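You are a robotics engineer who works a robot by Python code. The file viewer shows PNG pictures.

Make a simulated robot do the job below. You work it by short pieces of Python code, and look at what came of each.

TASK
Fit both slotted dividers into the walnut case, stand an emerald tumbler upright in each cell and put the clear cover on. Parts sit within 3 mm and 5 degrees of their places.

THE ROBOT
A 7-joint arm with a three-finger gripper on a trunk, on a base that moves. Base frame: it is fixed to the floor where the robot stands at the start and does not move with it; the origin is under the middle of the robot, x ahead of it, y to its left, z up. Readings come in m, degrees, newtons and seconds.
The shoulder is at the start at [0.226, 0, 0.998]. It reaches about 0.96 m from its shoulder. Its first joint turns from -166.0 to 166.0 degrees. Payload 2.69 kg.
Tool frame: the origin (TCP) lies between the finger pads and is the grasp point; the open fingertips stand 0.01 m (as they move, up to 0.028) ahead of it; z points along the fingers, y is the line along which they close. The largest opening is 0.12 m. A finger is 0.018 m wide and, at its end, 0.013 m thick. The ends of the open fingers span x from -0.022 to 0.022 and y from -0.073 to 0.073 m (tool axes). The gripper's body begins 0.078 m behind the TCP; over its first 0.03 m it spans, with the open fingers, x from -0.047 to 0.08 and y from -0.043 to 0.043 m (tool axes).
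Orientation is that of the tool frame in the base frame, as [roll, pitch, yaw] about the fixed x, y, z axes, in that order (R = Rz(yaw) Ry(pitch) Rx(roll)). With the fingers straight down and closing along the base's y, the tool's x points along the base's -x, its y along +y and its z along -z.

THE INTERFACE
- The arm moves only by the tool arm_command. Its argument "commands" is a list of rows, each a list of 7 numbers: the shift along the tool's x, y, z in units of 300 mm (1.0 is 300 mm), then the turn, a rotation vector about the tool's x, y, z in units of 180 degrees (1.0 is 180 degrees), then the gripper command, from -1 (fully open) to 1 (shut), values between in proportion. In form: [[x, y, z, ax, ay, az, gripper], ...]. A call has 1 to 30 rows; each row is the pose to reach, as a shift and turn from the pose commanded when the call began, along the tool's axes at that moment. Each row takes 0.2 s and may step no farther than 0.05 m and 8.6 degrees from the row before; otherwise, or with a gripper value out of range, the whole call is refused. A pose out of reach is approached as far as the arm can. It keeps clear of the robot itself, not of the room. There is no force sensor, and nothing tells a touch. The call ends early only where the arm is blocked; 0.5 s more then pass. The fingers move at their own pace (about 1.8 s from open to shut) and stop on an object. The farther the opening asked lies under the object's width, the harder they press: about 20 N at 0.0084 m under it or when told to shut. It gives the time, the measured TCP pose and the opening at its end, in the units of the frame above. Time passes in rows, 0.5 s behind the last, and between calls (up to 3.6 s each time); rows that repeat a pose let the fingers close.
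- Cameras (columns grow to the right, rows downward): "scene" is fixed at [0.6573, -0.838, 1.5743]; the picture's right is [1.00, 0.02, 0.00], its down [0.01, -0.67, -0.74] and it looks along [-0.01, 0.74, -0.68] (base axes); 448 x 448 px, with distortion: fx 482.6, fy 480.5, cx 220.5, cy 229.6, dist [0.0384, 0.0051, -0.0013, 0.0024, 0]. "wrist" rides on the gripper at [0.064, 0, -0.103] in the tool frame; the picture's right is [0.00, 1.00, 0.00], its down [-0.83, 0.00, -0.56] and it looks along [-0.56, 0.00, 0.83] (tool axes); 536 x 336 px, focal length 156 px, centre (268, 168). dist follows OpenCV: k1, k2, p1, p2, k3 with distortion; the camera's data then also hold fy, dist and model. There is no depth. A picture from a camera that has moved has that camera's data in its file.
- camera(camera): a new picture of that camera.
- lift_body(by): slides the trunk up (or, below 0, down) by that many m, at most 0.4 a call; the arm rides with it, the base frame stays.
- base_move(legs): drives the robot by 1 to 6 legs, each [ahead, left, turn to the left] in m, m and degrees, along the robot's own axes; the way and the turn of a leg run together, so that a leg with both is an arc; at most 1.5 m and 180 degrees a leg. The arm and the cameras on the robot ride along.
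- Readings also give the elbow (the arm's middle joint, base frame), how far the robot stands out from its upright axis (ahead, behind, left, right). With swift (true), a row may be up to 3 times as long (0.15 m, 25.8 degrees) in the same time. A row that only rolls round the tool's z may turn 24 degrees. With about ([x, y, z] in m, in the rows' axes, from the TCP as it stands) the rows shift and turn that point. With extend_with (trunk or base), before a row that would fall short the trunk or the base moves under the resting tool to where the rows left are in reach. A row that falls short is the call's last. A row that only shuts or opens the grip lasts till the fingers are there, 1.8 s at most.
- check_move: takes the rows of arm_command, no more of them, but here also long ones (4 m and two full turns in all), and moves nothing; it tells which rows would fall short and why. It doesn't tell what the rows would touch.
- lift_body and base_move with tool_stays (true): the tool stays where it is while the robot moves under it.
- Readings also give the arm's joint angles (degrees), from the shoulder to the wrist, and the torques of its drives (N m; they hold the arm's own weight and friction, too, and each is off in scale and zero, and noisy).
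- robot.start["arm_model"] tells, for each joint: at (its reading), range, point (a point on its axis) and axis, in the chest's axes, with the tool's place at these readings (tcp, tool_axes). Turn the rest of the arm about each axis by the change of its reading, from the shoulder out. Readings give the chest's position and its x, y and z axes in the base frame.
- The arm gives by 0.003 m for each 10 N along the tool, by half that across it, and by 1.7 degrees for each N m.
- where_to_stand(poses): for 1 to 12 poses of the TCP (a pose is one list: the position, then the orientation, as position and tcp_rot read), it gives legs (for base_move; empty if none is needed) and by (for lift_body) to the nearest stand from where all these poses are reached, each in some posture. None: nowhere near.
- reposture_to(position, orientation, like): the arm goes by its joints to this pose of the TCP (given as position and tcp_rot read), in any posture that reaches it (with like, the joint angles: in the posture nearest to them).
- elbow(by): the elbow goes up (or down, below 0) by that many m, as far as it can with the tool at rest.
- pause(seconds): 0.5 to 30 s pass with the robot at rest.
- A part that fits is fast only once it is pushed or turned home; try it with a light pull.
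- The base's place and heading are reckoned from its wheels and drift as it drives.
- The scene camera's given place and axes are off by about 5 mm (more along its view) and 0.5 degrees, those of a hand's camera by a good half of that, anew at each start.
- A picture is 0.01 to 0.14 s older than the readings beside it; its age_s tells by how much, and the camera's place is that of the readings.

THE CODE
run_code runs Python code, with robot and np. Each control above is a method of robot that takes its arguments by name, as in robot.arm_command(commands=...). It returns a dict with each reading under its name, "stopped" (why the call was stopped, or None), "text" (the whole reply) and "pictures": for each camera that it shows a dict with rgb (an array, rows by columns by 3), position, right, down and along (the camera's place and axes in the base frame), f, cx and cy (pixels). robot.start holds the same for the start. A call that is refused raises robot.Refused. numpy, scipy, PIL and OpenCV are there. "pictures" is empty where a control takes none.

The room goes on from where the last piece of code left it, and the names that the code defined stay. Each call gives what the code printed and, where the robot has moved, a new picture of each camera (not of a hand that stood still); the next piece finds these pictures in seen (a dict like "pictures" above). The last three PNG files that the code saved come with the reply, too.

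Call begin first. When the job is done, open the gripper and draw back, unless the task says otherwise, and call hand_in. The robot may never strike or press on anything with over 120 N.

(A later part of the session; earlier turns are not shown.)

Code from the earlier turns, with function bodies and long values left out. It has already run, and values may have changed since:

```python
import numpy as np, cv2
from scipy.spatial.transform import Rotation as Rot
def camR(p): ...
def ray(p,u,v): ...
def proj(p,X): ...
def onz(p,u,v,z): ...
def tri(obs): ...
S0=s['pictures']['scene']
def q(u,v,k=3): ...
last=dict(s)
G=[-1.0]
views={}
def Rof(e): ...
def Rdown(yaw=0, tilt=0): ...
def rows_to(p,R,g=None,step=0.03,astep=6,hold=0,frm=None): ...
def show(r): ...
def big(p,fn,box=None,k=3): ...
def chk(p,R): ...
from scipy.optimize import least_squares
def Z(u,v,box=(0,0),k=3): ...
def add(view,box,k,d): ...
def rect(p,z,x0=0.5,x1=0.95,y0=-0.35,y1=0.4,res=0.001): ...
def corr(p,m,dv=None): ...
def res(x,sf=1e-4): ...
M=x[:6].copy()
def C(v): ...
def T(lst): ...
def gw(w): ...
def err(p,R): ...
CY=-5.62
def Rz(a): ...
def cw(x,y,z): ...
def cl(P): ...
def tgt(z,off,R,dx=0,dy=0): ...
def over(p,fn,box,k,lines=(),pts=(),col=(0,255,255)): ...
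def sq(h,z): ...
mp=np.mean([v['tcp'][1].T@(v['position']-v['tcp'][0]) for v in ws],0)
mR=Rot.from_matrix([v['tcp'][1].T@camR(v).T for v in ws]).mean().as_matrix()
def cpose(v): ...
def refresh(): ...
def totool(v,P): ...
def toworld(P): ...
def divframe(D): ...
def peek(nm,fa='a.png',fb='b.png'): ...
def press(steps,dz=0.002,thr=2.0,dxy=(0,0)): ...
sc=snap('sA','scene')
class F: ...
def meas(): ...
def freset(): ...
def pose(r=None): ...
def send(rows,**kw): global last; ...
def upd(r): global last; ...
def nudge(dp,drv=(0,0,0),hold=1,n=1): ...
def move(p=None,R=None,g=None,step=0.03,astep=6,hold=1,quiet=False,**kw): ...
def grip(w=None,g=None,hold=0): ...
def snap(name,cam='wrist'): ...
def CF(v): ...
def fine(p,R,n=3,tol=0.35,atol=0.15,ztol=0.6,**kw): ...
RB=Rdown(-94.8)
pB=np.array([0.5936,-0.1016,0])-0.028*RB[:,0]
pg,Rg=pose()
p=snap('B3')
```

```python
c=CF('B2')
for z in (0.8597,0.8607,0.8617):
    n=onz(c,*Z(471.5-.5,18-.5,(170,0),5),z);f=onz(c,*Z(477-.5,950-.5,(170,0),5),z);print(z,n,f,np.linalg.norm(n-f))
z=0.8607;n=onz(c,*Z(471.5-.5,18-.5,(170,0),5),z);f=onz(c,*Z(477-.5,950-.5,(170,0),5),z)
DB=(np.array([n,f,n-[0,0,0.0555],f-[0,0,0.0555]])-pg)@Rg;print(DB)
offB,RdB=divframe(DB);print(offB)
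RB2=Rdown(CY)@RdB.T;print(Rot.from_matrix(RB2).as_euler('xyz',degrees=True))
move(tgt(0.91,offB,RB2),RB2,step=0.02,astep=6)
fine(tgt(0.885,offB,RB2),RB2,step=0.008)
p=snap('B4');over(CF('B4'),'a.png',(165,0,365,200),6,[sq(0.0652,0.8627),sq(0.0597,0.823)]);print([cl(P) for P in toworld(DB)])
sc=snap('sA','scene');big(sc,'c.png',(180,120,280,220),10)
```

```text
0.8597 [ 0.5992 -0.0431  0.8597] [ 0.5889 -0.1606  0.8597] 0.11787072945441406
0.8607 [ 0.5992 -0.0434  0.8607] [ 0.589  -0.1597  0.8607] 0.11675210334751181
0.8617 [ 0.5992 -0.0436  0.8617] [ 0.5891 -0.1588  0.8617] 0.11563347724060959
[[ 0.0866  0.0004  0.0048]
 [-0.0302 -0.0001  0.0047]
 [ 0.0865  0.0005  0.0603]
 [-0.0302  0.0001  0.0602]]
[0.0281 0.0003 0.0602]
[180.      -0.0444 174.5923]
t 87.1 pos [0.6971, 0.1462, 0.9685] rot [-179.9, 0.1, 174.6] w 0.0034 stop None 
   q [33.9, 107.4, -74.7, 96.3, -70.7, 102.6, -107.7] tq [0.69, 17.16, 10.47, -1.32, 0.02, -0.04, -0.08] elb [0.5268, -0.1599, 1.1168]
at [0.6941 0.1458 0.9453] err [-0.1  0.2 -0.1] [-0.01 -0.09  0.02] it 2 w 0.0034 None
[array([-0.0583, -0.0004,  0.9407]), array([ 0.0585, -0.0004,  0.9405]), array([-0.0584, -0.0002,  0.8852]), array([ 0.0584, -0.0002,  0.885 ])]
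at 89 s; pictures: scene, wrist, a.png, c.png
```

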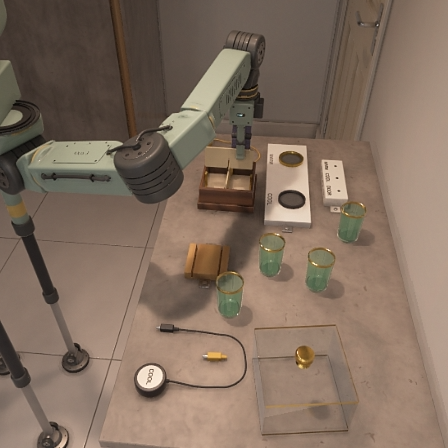

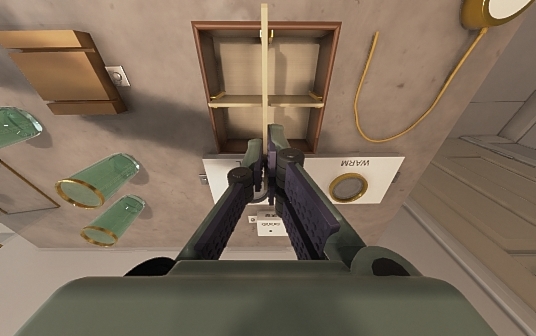

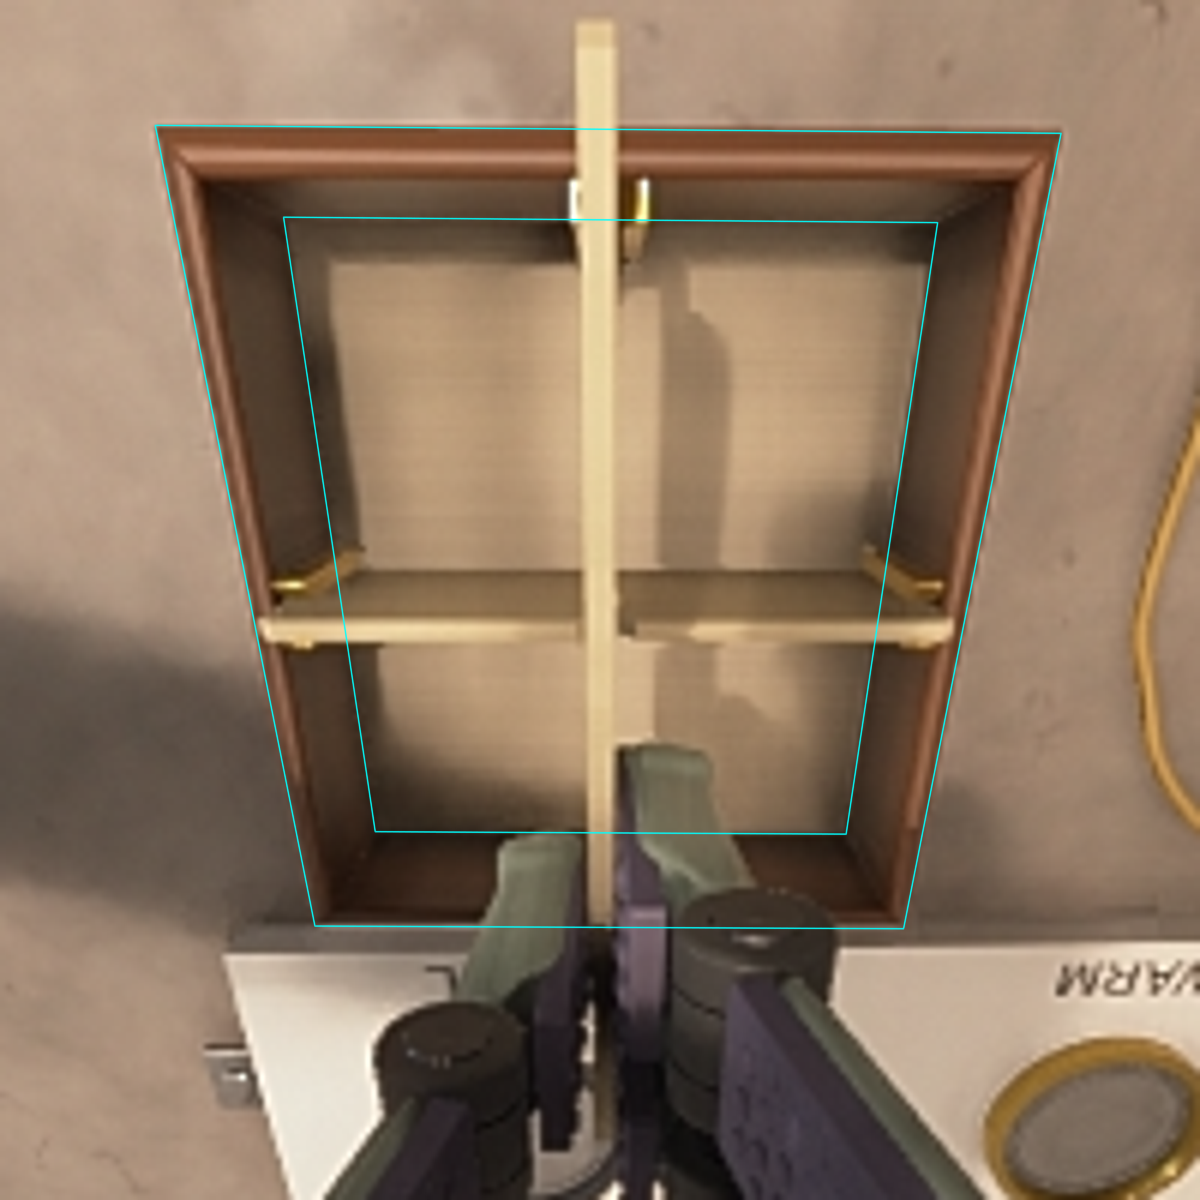

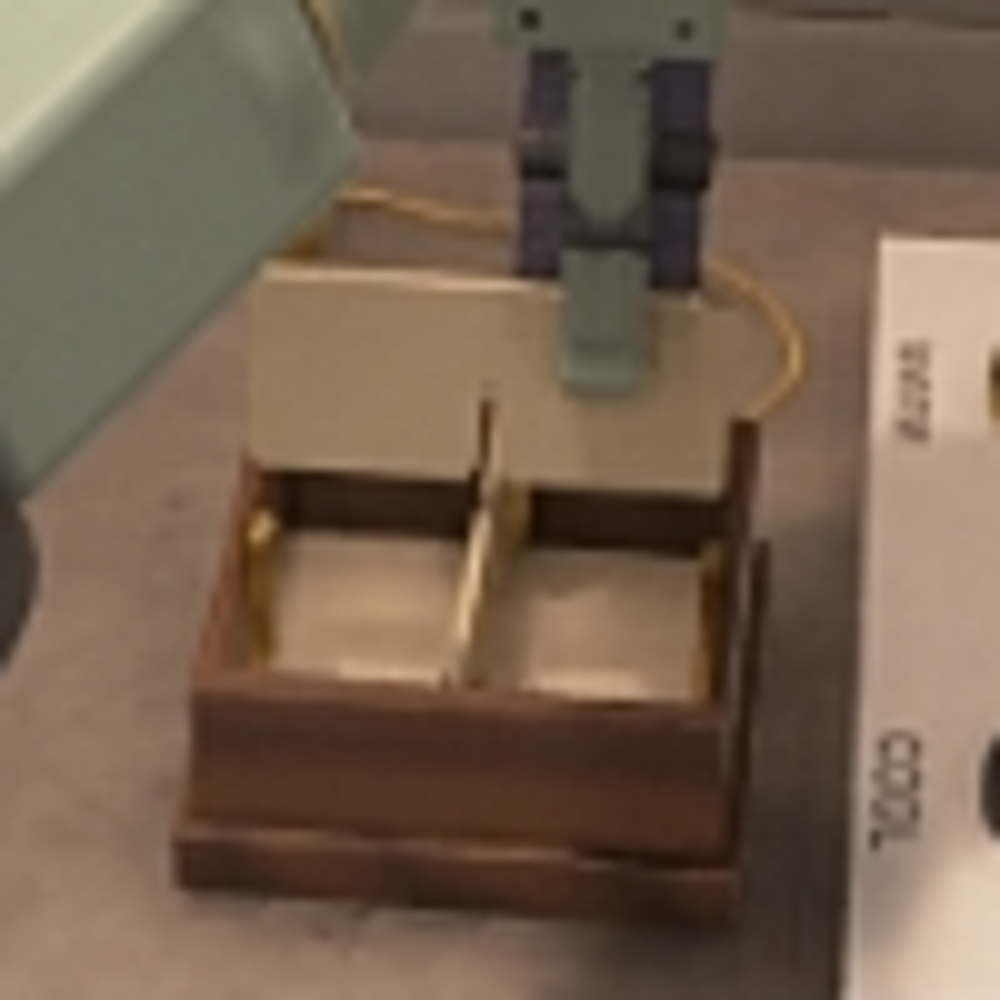

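```python
c=CF('B4');b=(165,0)
for nm,u,w,z in [('A top L',260,629,0.877),('A top R',954,631,0.877),('slotL',578,629,0.877),('slotR',637,630,0.877),('A bot',480,570,0.8215),('gL',574,195,0.865),('gR',644,195,0.865)]:
    print(nm,cl(onz(c,*Z(u-.5,w-.5,b,6),z)))
nudge(Rz(CY)@[0,0.0002,-0.014],n=6)
p=snap('B5');over(CF('B5'),'a.png',(165,0,365,200),6,[sq(0.0652,0.8627),sq(0.0597,0.823)]);print([cl(P) for P in toworld(DB)],last['joint torques'])
sc=snap('sA','scene');big(sc,'c.png',(180,120,280,220),10)
```

```text
A top L [ 0.0002 -0.0592  0.877 ]
A top R [-0.0002  0.0588  0.877 ]
slotL [-0.0001 -0.0052  0.877 ]
slotR [-0.      0.0048  0.877 ]
A bot [-0.0009 -0.0287  0.8215]
gL [-0.0577 -0.0051  0.865 ]
gR [-0.0578  0.0051  0.865 ]
[array([-0.0587, -0.    ,  0.9269]), array([ 0.0581, -0.0001,  0.9266]), array([-0.0588,  0.0001,  0.8714]), array([0.0579, 0.    , 0.8711])] [0.93, 16.84, 10.07, -1.16, 0.03, 0.02, -0.17]
at 91 s; pictures: scene, wrist, a.png, c.png
```

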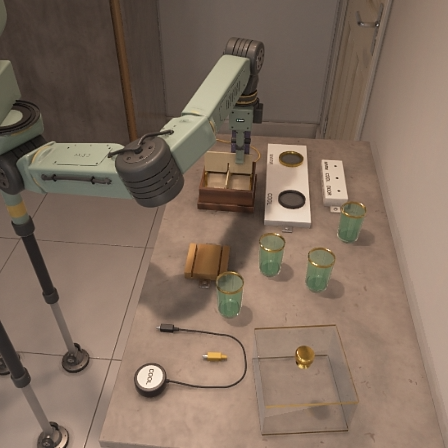

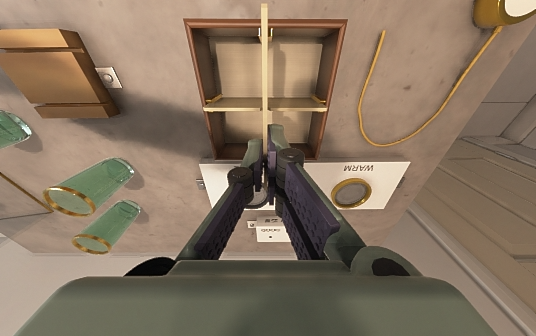

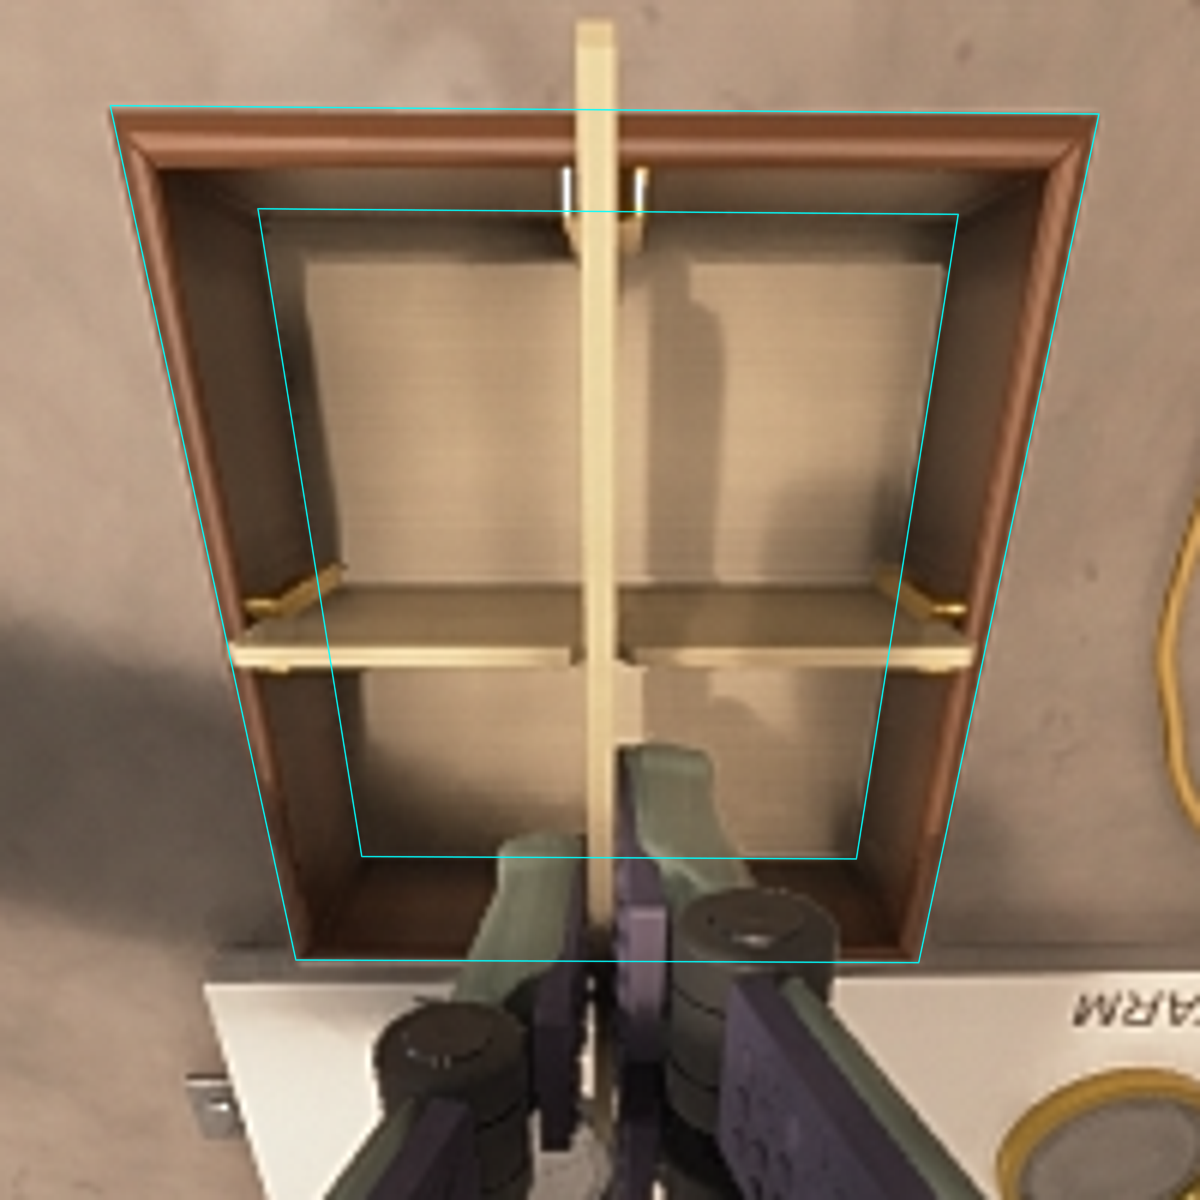

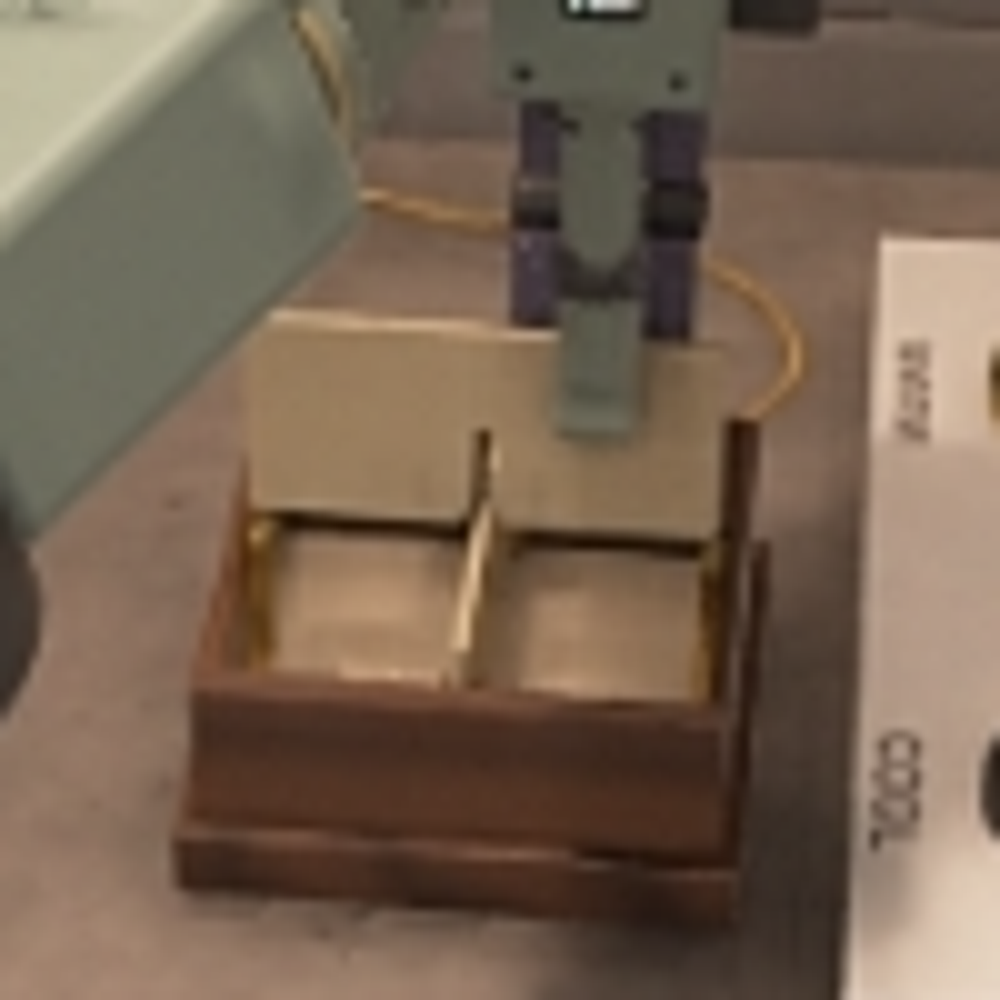

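```python
nudge(Rz(CY)@[0.0007,0,-0.001])
press(5,0.003)
p=snap('B6');over(CF('B6'),'a.png',(165,0,365,200),6,[sq(0.0652,0.8627),sq(0.0597,0.823)]);print([cl(P) for P in toworld(DB)],last['joint torques'])
sc=snap('sA','scene');big(sc,'c.png',(180,120,280,220),10)
```

```text
start [-0.12 16.79 10.17 -1.75  0.02 -0.06 -0.11] 0.9287
0 z 0.9271 0.9272 dtq [ 0.16 -0.47  0.06  0.38 -0.05 -0.02  0.03] None
1 z 0.9246 0.9242 dtq [ 1.16  0.08 -0.15  0.61  0.1   0.02  0.05] None
2 z 0.9202 0.9211 dtq [ 0.25 -0.31 -0.18  0.4   0.07  0.11  0.  ] None
3 z 0.9175 0.9179 dtq [ 0.71  0.31 -0.18  0.01  0.11  0.06 -0.06] None
4 z 0.9142 0.9148 dtq [0.73 0.43 0.2  0.47 0.08 0.03 0.02] None
[array([-0.0581,  0.0004,  0.9105]), array([0.0586, 0.0002, 0.91  ]), array([-0.0584,  0.0005,  0.855 ]), array([0.0584, 0.0004, 0.8545])] [0.61, 17.22, 10.37, -1.28, 0.1, -0.03, -0.09]
at 94 s; pictures: scene, wrist, a.png, c.png
```

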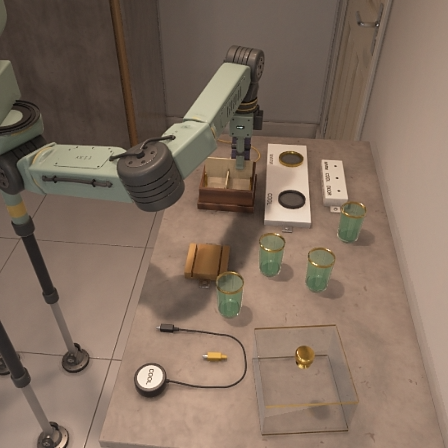

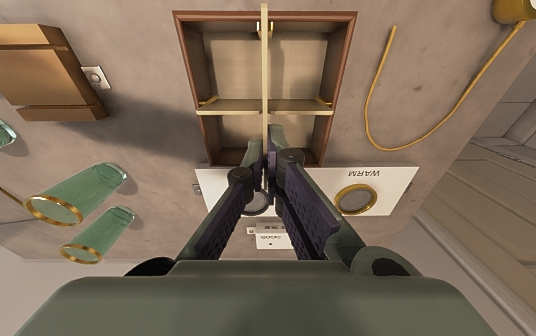

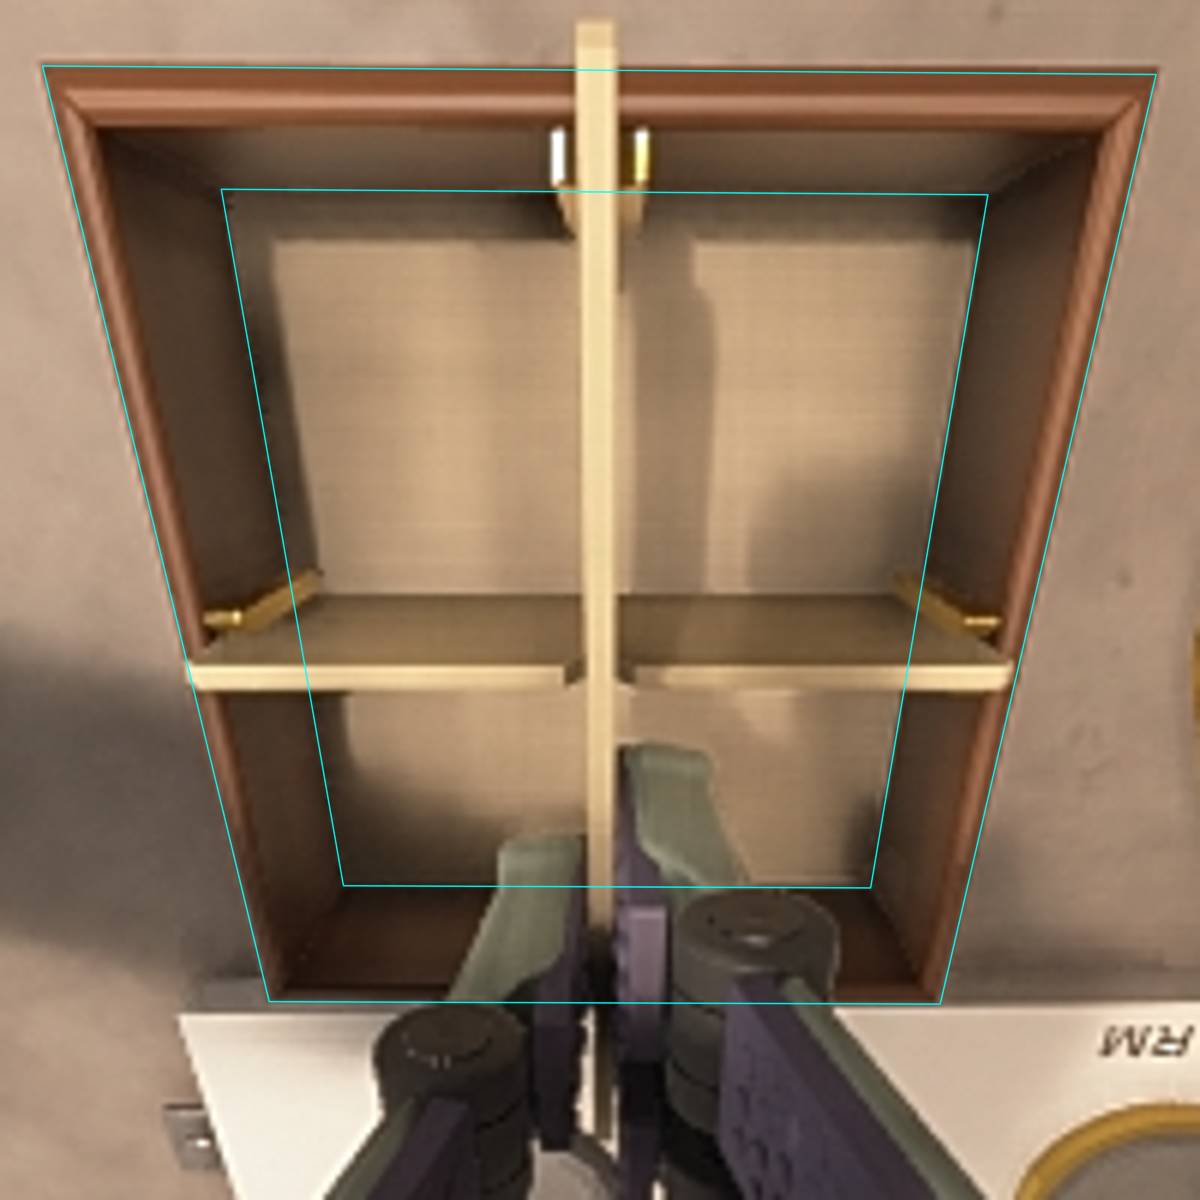

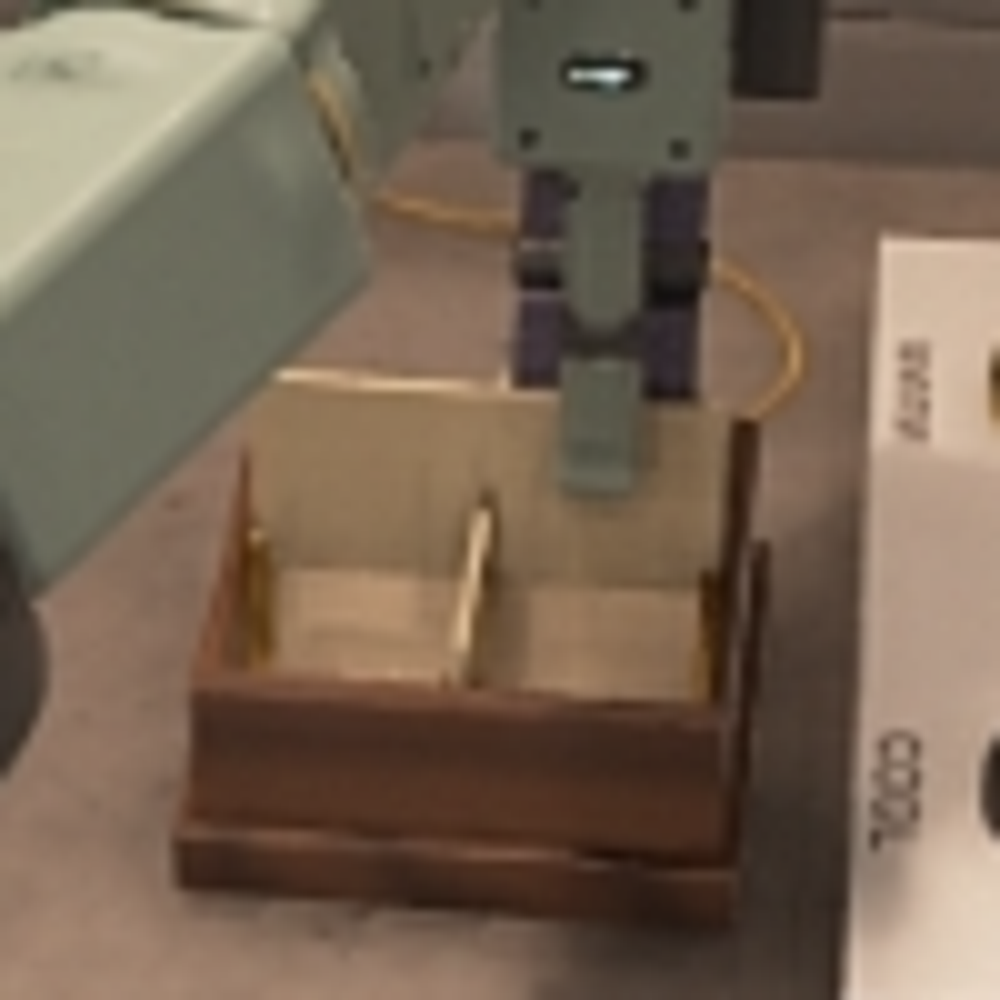

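```python
nudge(Rz(CY)@[0,-0.0004,-0.002])
press(9,0.003)
if pose()[0][2]<0.888: press(6,0.0015,thr=2.5)
p=snap('B7');over(CF('B7'),'a.png',(150,0,380,220),5,[sq(0.0652,0.8627),sq(0.0597,0.823)]);print([cl(P) for P in toworld(DB)],last['joint torques'])
sc=snap('sA','scene');big(sc,'c.png',(180,120,280,220),10)
```

```text
start [ 0.26 16.74 10.21 -1.    0.04 -0.07 -0.08] 0.9112
0 z 0.9098 0.9095 dtq [ 0.09 -0.41  0.16  0.21 -0.01 -0.04  0.06] None
1 z 0.9071 0.9065 dtq [ 0.72 -0.05 -0.25 -0.05 -0.02  0.   -0.02] None
2 z 0.9044 0.9035 dtq [ 0.86  0.86  0.01 -1.15 -0.84 -0.24 -0.05] None
3 z 0.9009 0.9006 dtq [ 1.13  0.33 -0.71 -0.87 -0.86 -0.21  0.  ] None
4 z 0.8989 0.8979 dtq [ 0.07  0.24 -0.63 -1.06 -0.62 -0.15 -0.06] None
5 z 0.8933 0.8947 dtq [ 0.87  0.23 -0.06 -0.37 -0.6  -0.14  0.01] None
6 z 0.8909 0.8915 dtq [-0.87 -0.15  0.1  -0.45 -0.15  0.13 -0.06] None
7 z 0.8883 0.8884 dtq [ 0.27 -0.22 -0.22 -0.1  -0.07  0.01 -0.11] None
8 z 0.8864 0.8855 dtq [ 0.17  0.02 -0.03 -0.8  -0.53 -0.12 -0.11] None
start [ 0.43 16.76 10.18 -1.8  -0.49 -0.19 -0.19] 0.8864
0 z 0.883 0.8839 dtq [-0.19 -0.23 -0.6   0.1  -0.15  0.03  0.04] None
1 z 0.8823 0.8823 dtq [ 0.18 -0.2  -0.15  0.06  0.26  0.07  0.05] None
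2 z 0.882 0.8811 dtq [-0.1  -0.35  0.14  1.19  0.45  0.24  0.05] None
3 z 0.8819 0.88 dtq [-0.32 -1.76 -1.21  1.37  0.39  0.13  0.09] None
4 z 0.8819 0.8792 dtq [-0.93 -1.86 -2.99  1.14  0.44  0.06  0.  ] None
contact
[array([-0.0582,  0.    ,  0.8745]), array([0.0586, 0.    , 0.8745]), array([-0.0582,  0.0002,  0.819 ]), array([0.0586, 0.0003, 0.819 ])] [-0.5, 14.9, 7.19, -0.66, -0.05, -0.13, -0.19]
at 102 s; pictures: scene, wrist, a.png, c.png
```

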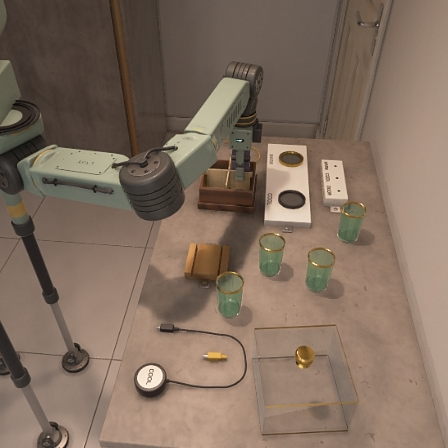

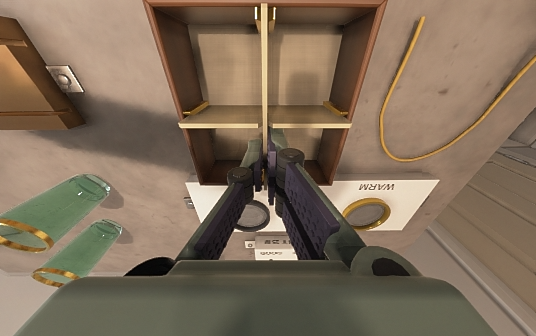

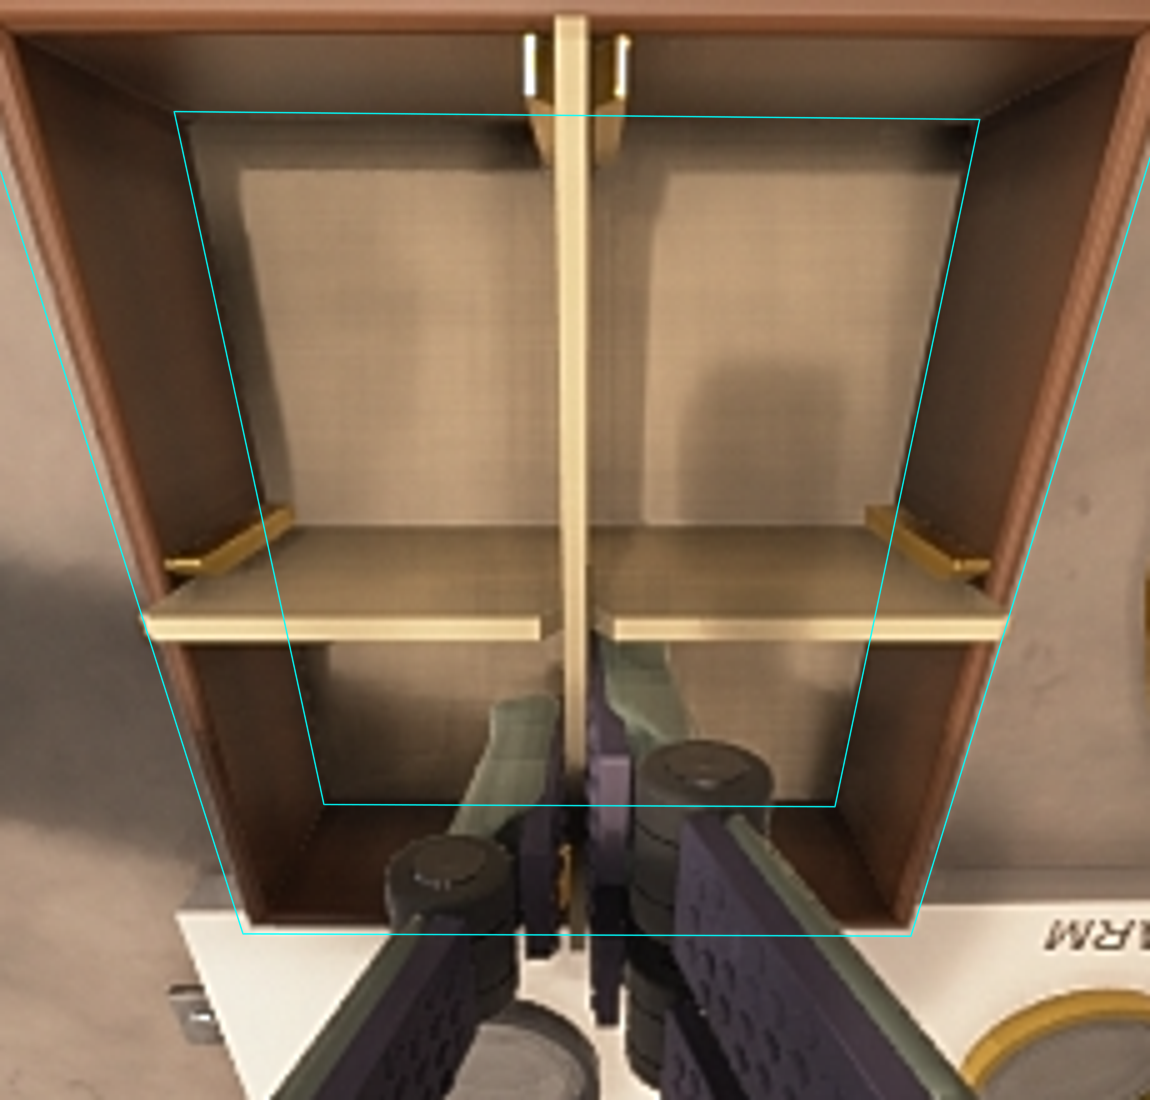

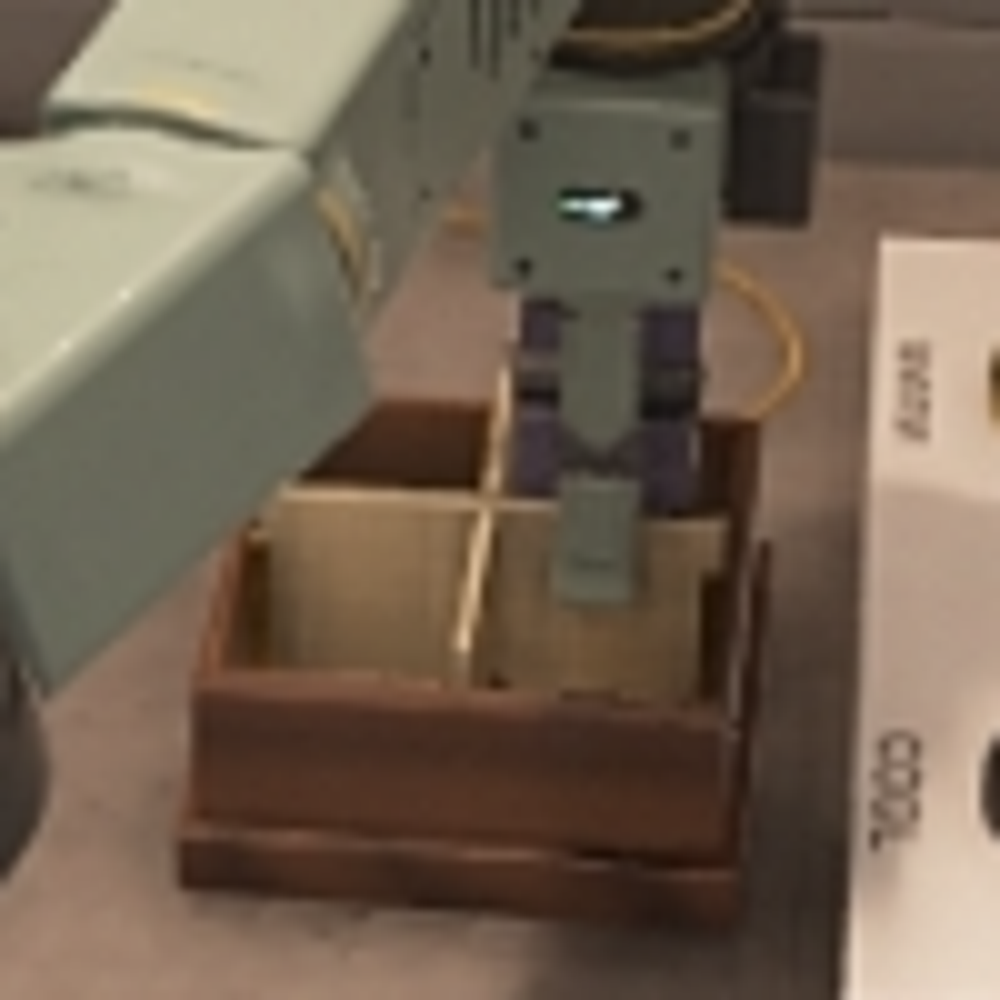

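```python
nudge([0,0,0.003]);grip(0.022,hold=1)
nudge([0,0,0.065],n=6);grip(0.12)
fine([0.665,0.149,0.945],Rdown(CY))
p=snap('K1');over(CF('K1'),'a.png',(165,20,365,220),6,[sq(0.0652,0.8627),sq(0.0597,0.823)])
move([0.72,-0.02,0.96],Rdown(CY));snap('u1')
move([0.74,-0.15,0.96],Rdown(CY));p=snap('u2');big(p,'b.png')
sc=snap('sA','scene');big(sc,'c.png',(180,120,280,220),10)
```

```text
grip 0.0223 [0.6944, 0.1463, 0.882] None
grip 0.1195 [0.694, 0.1466, 0.9454] None
at [0.6652 0.149  0.9445] err [-0.2  0.   0.5] [-0.01 -0.    0.14] it 0 w 0.1195 None
t 108.7 pos [0.7205, -0.0207, 0.9601] rot [179.7, -0.2, 174.1] w 0.1195 stop None 
   q [53.2, 105.8, -74.8, 96.3, -72.0, 102.6, -126.8] tq [-0.15, 17.56, 9.69, -1.19, 0.02, 0.01, -0.1] elb [0.4588, -0.2548, 1.1057]
t 110.3 pos [0.74, -0.1536, 0.96] rot [-179.9, 0.0, 174.5] w 0.1195 stop None 
   q [61.6, 103.8, -75.2, 87.1, -76.6, 105.3, -145.5] tq [0.03, 19.07, 9.46, -0.37, 0.02, -0.11, -0.03] elb [0.4201, -0.2896, 1.0937]
at 110 s; pictures: scene, wrist, a.png, b.png, c.png
```

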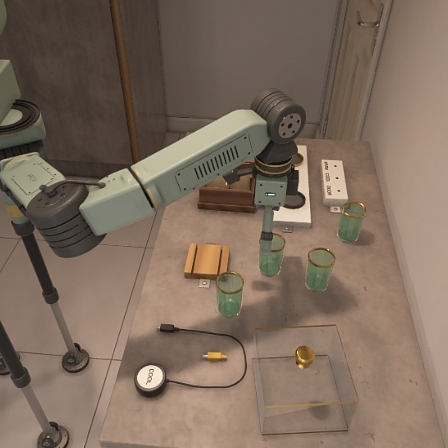

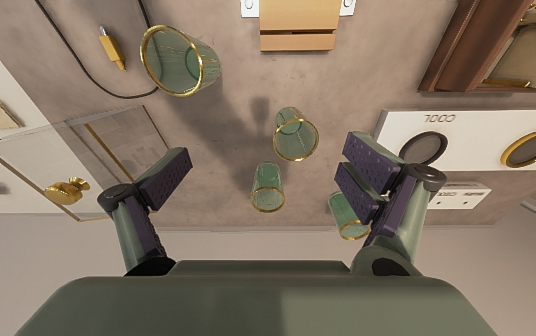

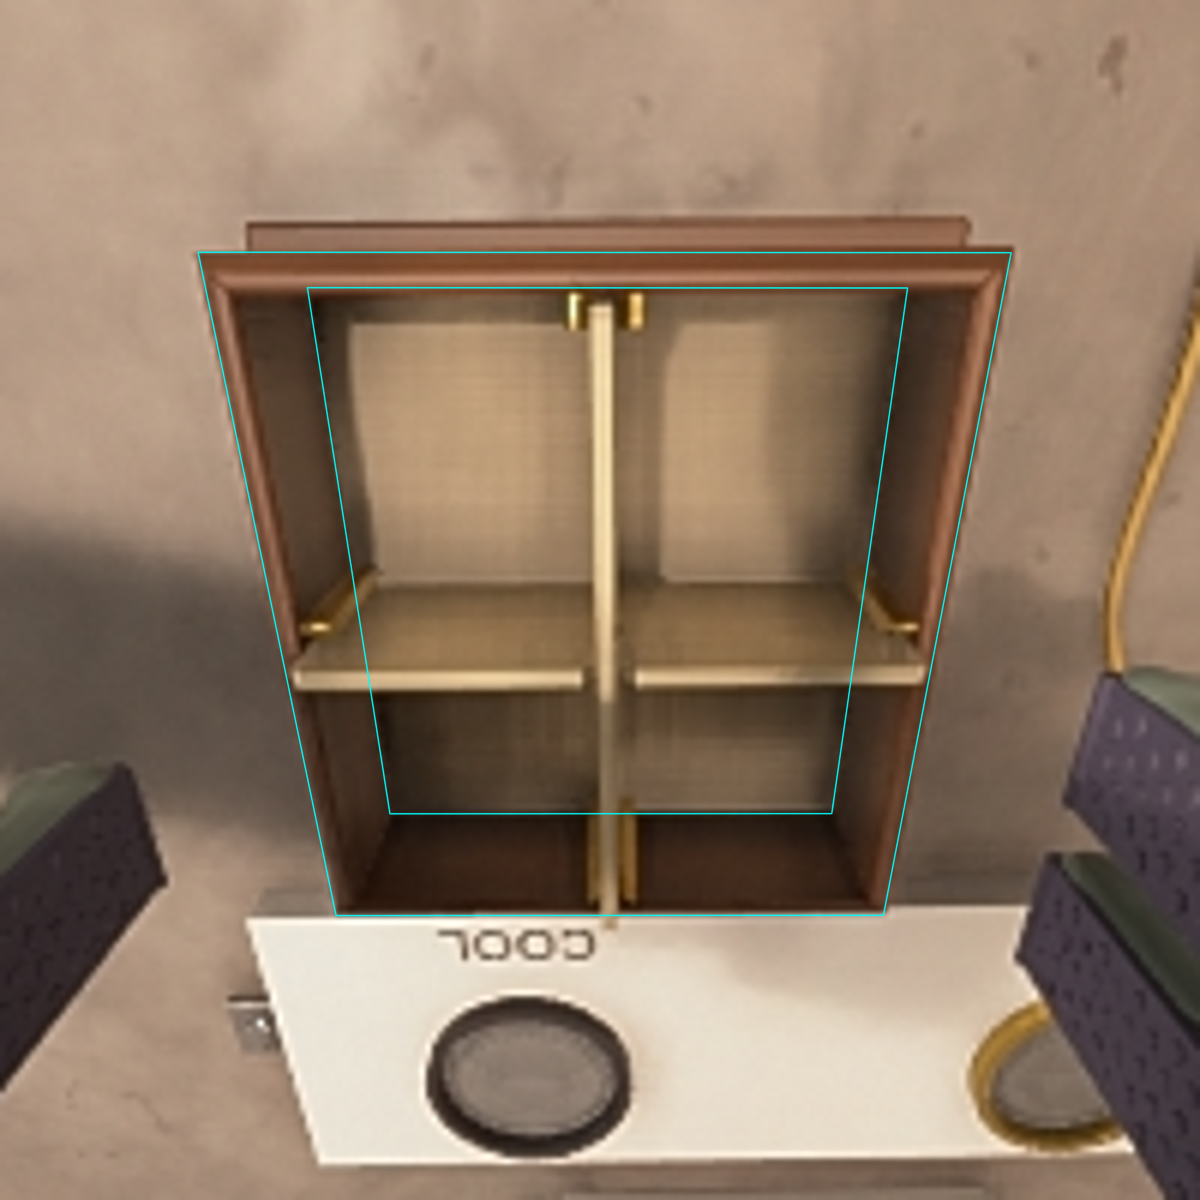

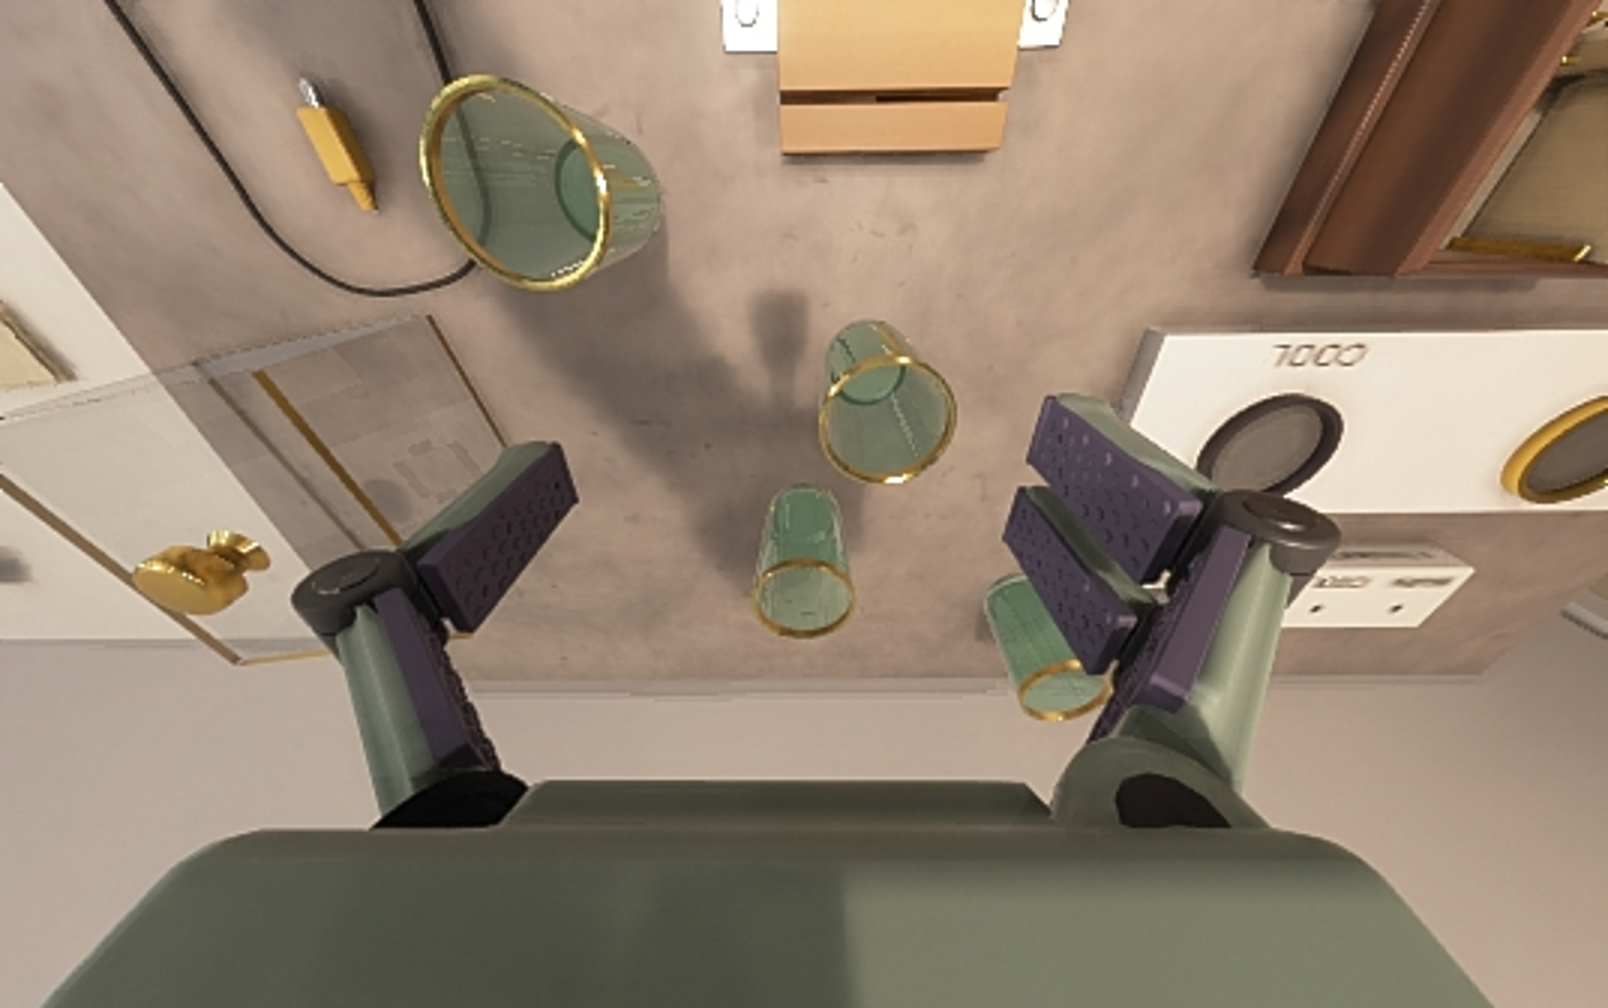

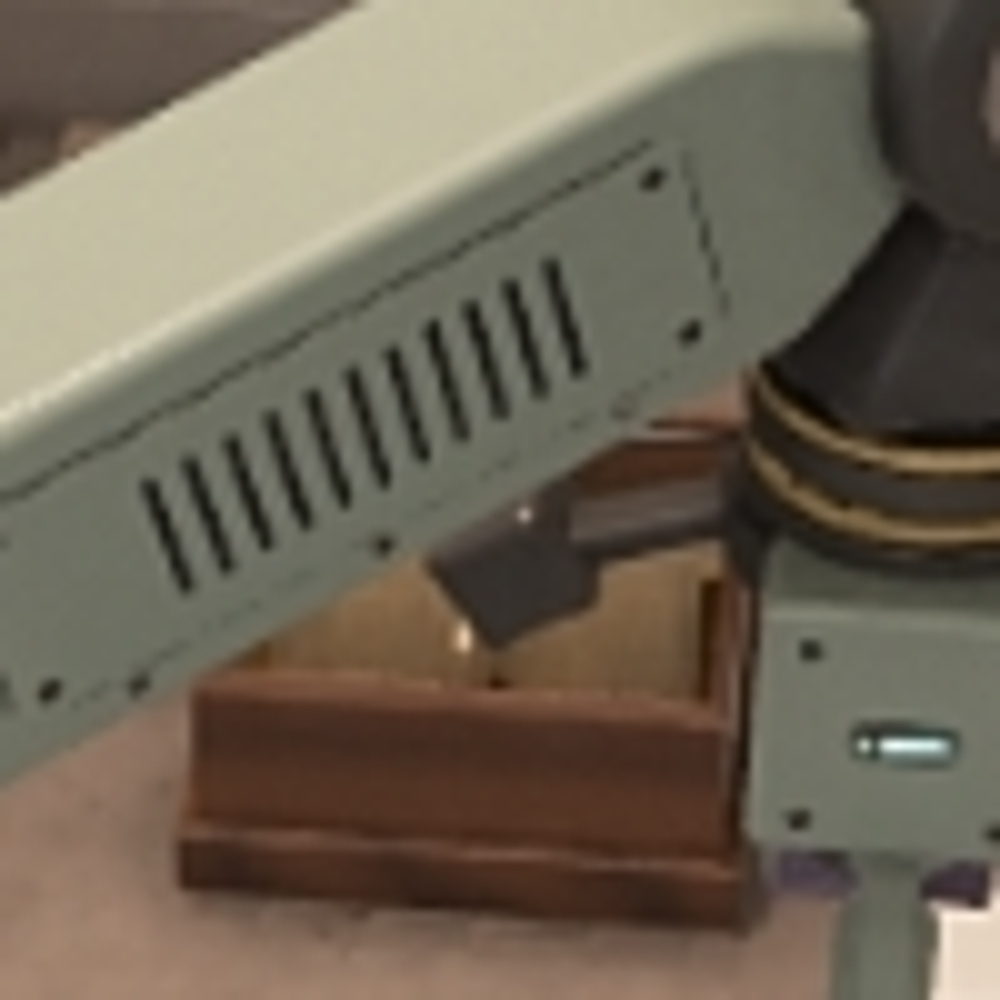

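```python
from scipy.ndimage import map_coordinates
def gold(im):
    a=im.astype(float)+8;return ((a[...,0]+a[...,1])/2-a[...,2])/(a.sum(2)/3)+0.7*(a[...,0]-a[...,1])/(a.sum(2)/3)
def circ(c,r,n=48):
    t=np.linspace(0,2*np.pi,n+1);return np.stack([c[0]+r*np.cos(t),c[1]+r*np.sin(t),np.full(n+1,c[2])],1)
def rimpts(cam,c,r,sr=4,thr=0.55):
    g=gold(cam['rgb']);uv=proj(cam,circ(c,r));tg=np.roll(uv[:-1],-1,0)-np.roll(uv[:-1],1,0);nr=np.stack([tg[:,1],-tg[:,0]],1);nr/=np.linalg.norm(nr,axis=1)[:,None]
    s_=np.arange(-sr,sr+.01,.25);out=[]
    for u,n in zip(uv,nr):
        if not(6<u[0]<cam['rgb'].shape[1]-6 and 4<u[1]<cam['rgb'].shape[0]-6):continue
        P=u+s_[:,None]*n;v=map_coordinates(g,[P[:,1],P[:,0]],order=1)
        if v.max()<thr:continue
        w=np.clip(v-(0.45*v.max()+0.55*0.3),0,None)
        if w[0]>0 or w[-1]>0:continue
        out.append((w[:,None]*P).sum(0)/w.sum())
    return np.array(out).reshape(-1,2)
def fitrim(cams,c,r,fixz=False,fixr=False,srs=(7,5,4)):
    x=np.array([*c,r],float)
    for sr in srs:
        pts=[rimpts(k,x[:3],x[3],sr) for k in cams]
        rs=[(k['position'],np.array([ray(k,*u)[1] for u in P])) for k,P in zip(cams,pts) if len(P)>5]
        def f(y):
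            o_=[]
            for o,d in rs:
                Q=o+d*((y[2]-o[2])/d[:,2])[:,None];o_.append((np.linalg.norm(Q[:,:2]-y[:2],axis=1)-y[3])*1000)
            return np.concatenate(o_+[[(y[2]-c[2])*(1e6 if fixz else 1),(y[3]-r)*(1e6 if fixr else 1)]])
        so=least_squares(f,x,loss='soft_l1',f_scale=0.4,x_scale=0.001);x=so.x
    return x,[len(P) for P in pts],round(float(np.std(so.fun)),2)
init={1:(691,846),2:(816,726),3:(963,772),4:(1061,629)}
TU={}
for k,(u,v) in init.items():
    c0=onz(S0,*q(u,v),0.888);print(k,c0)
    vs={1:['u2','v11','v5','v3','A1','g30'],2:['u2','u1','v11','v3','v2','B3','B0','B5'],3:['u2','u1','v3','B3','B0','g30','B5'],4:['u1','c1','A5','A6','A8','v7']}[k]
    cams=[C(v) if v[0] in 'vcgAt' or v=='B0' else CF(v) for v in vs]
    x_,n_,e_=fitrim(cams,c0,0.024);print('   ',x_,n_,e_);TU[k]=x_
over(CF('u2'),'a.png',(110,0,400,260),5,[circ(t[:3],t[3]) for t in TU.values()])
over(CF('u1'),'b.png',(80,0,370,260),5,[circ(t[:3],t[3]) for t in TU.values()])
```

```text
1 [ 0.6629 -0.2336  0.888 ]
    [ 0.6695 -0.2307  0.8851  0.0258] [44, 36, 34, 43, 27, 31] 0.97
2 [ 0.7476 -0.1227  0.888 ]
    [ 0.7568 -0.1179  0.8856  0.0257] [43, 29, 30, 42, 41, 46, 46, 44] 0.54
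3 [ 0.8417 -0.1647  0.888 ]
    [ 0.8513 -0.1592  0.8864  0.0256] [39, 40, 41, 43, 45, 42, 44] 0.72
4 [ 0.9324 -0.016   0.888 ]
    [ 0.9437 -0.0084  0.8865  0.0256] [37, 34, 46, 43, 43, 45] 0.75
at 110 s; pictures: a.png, b.png
```

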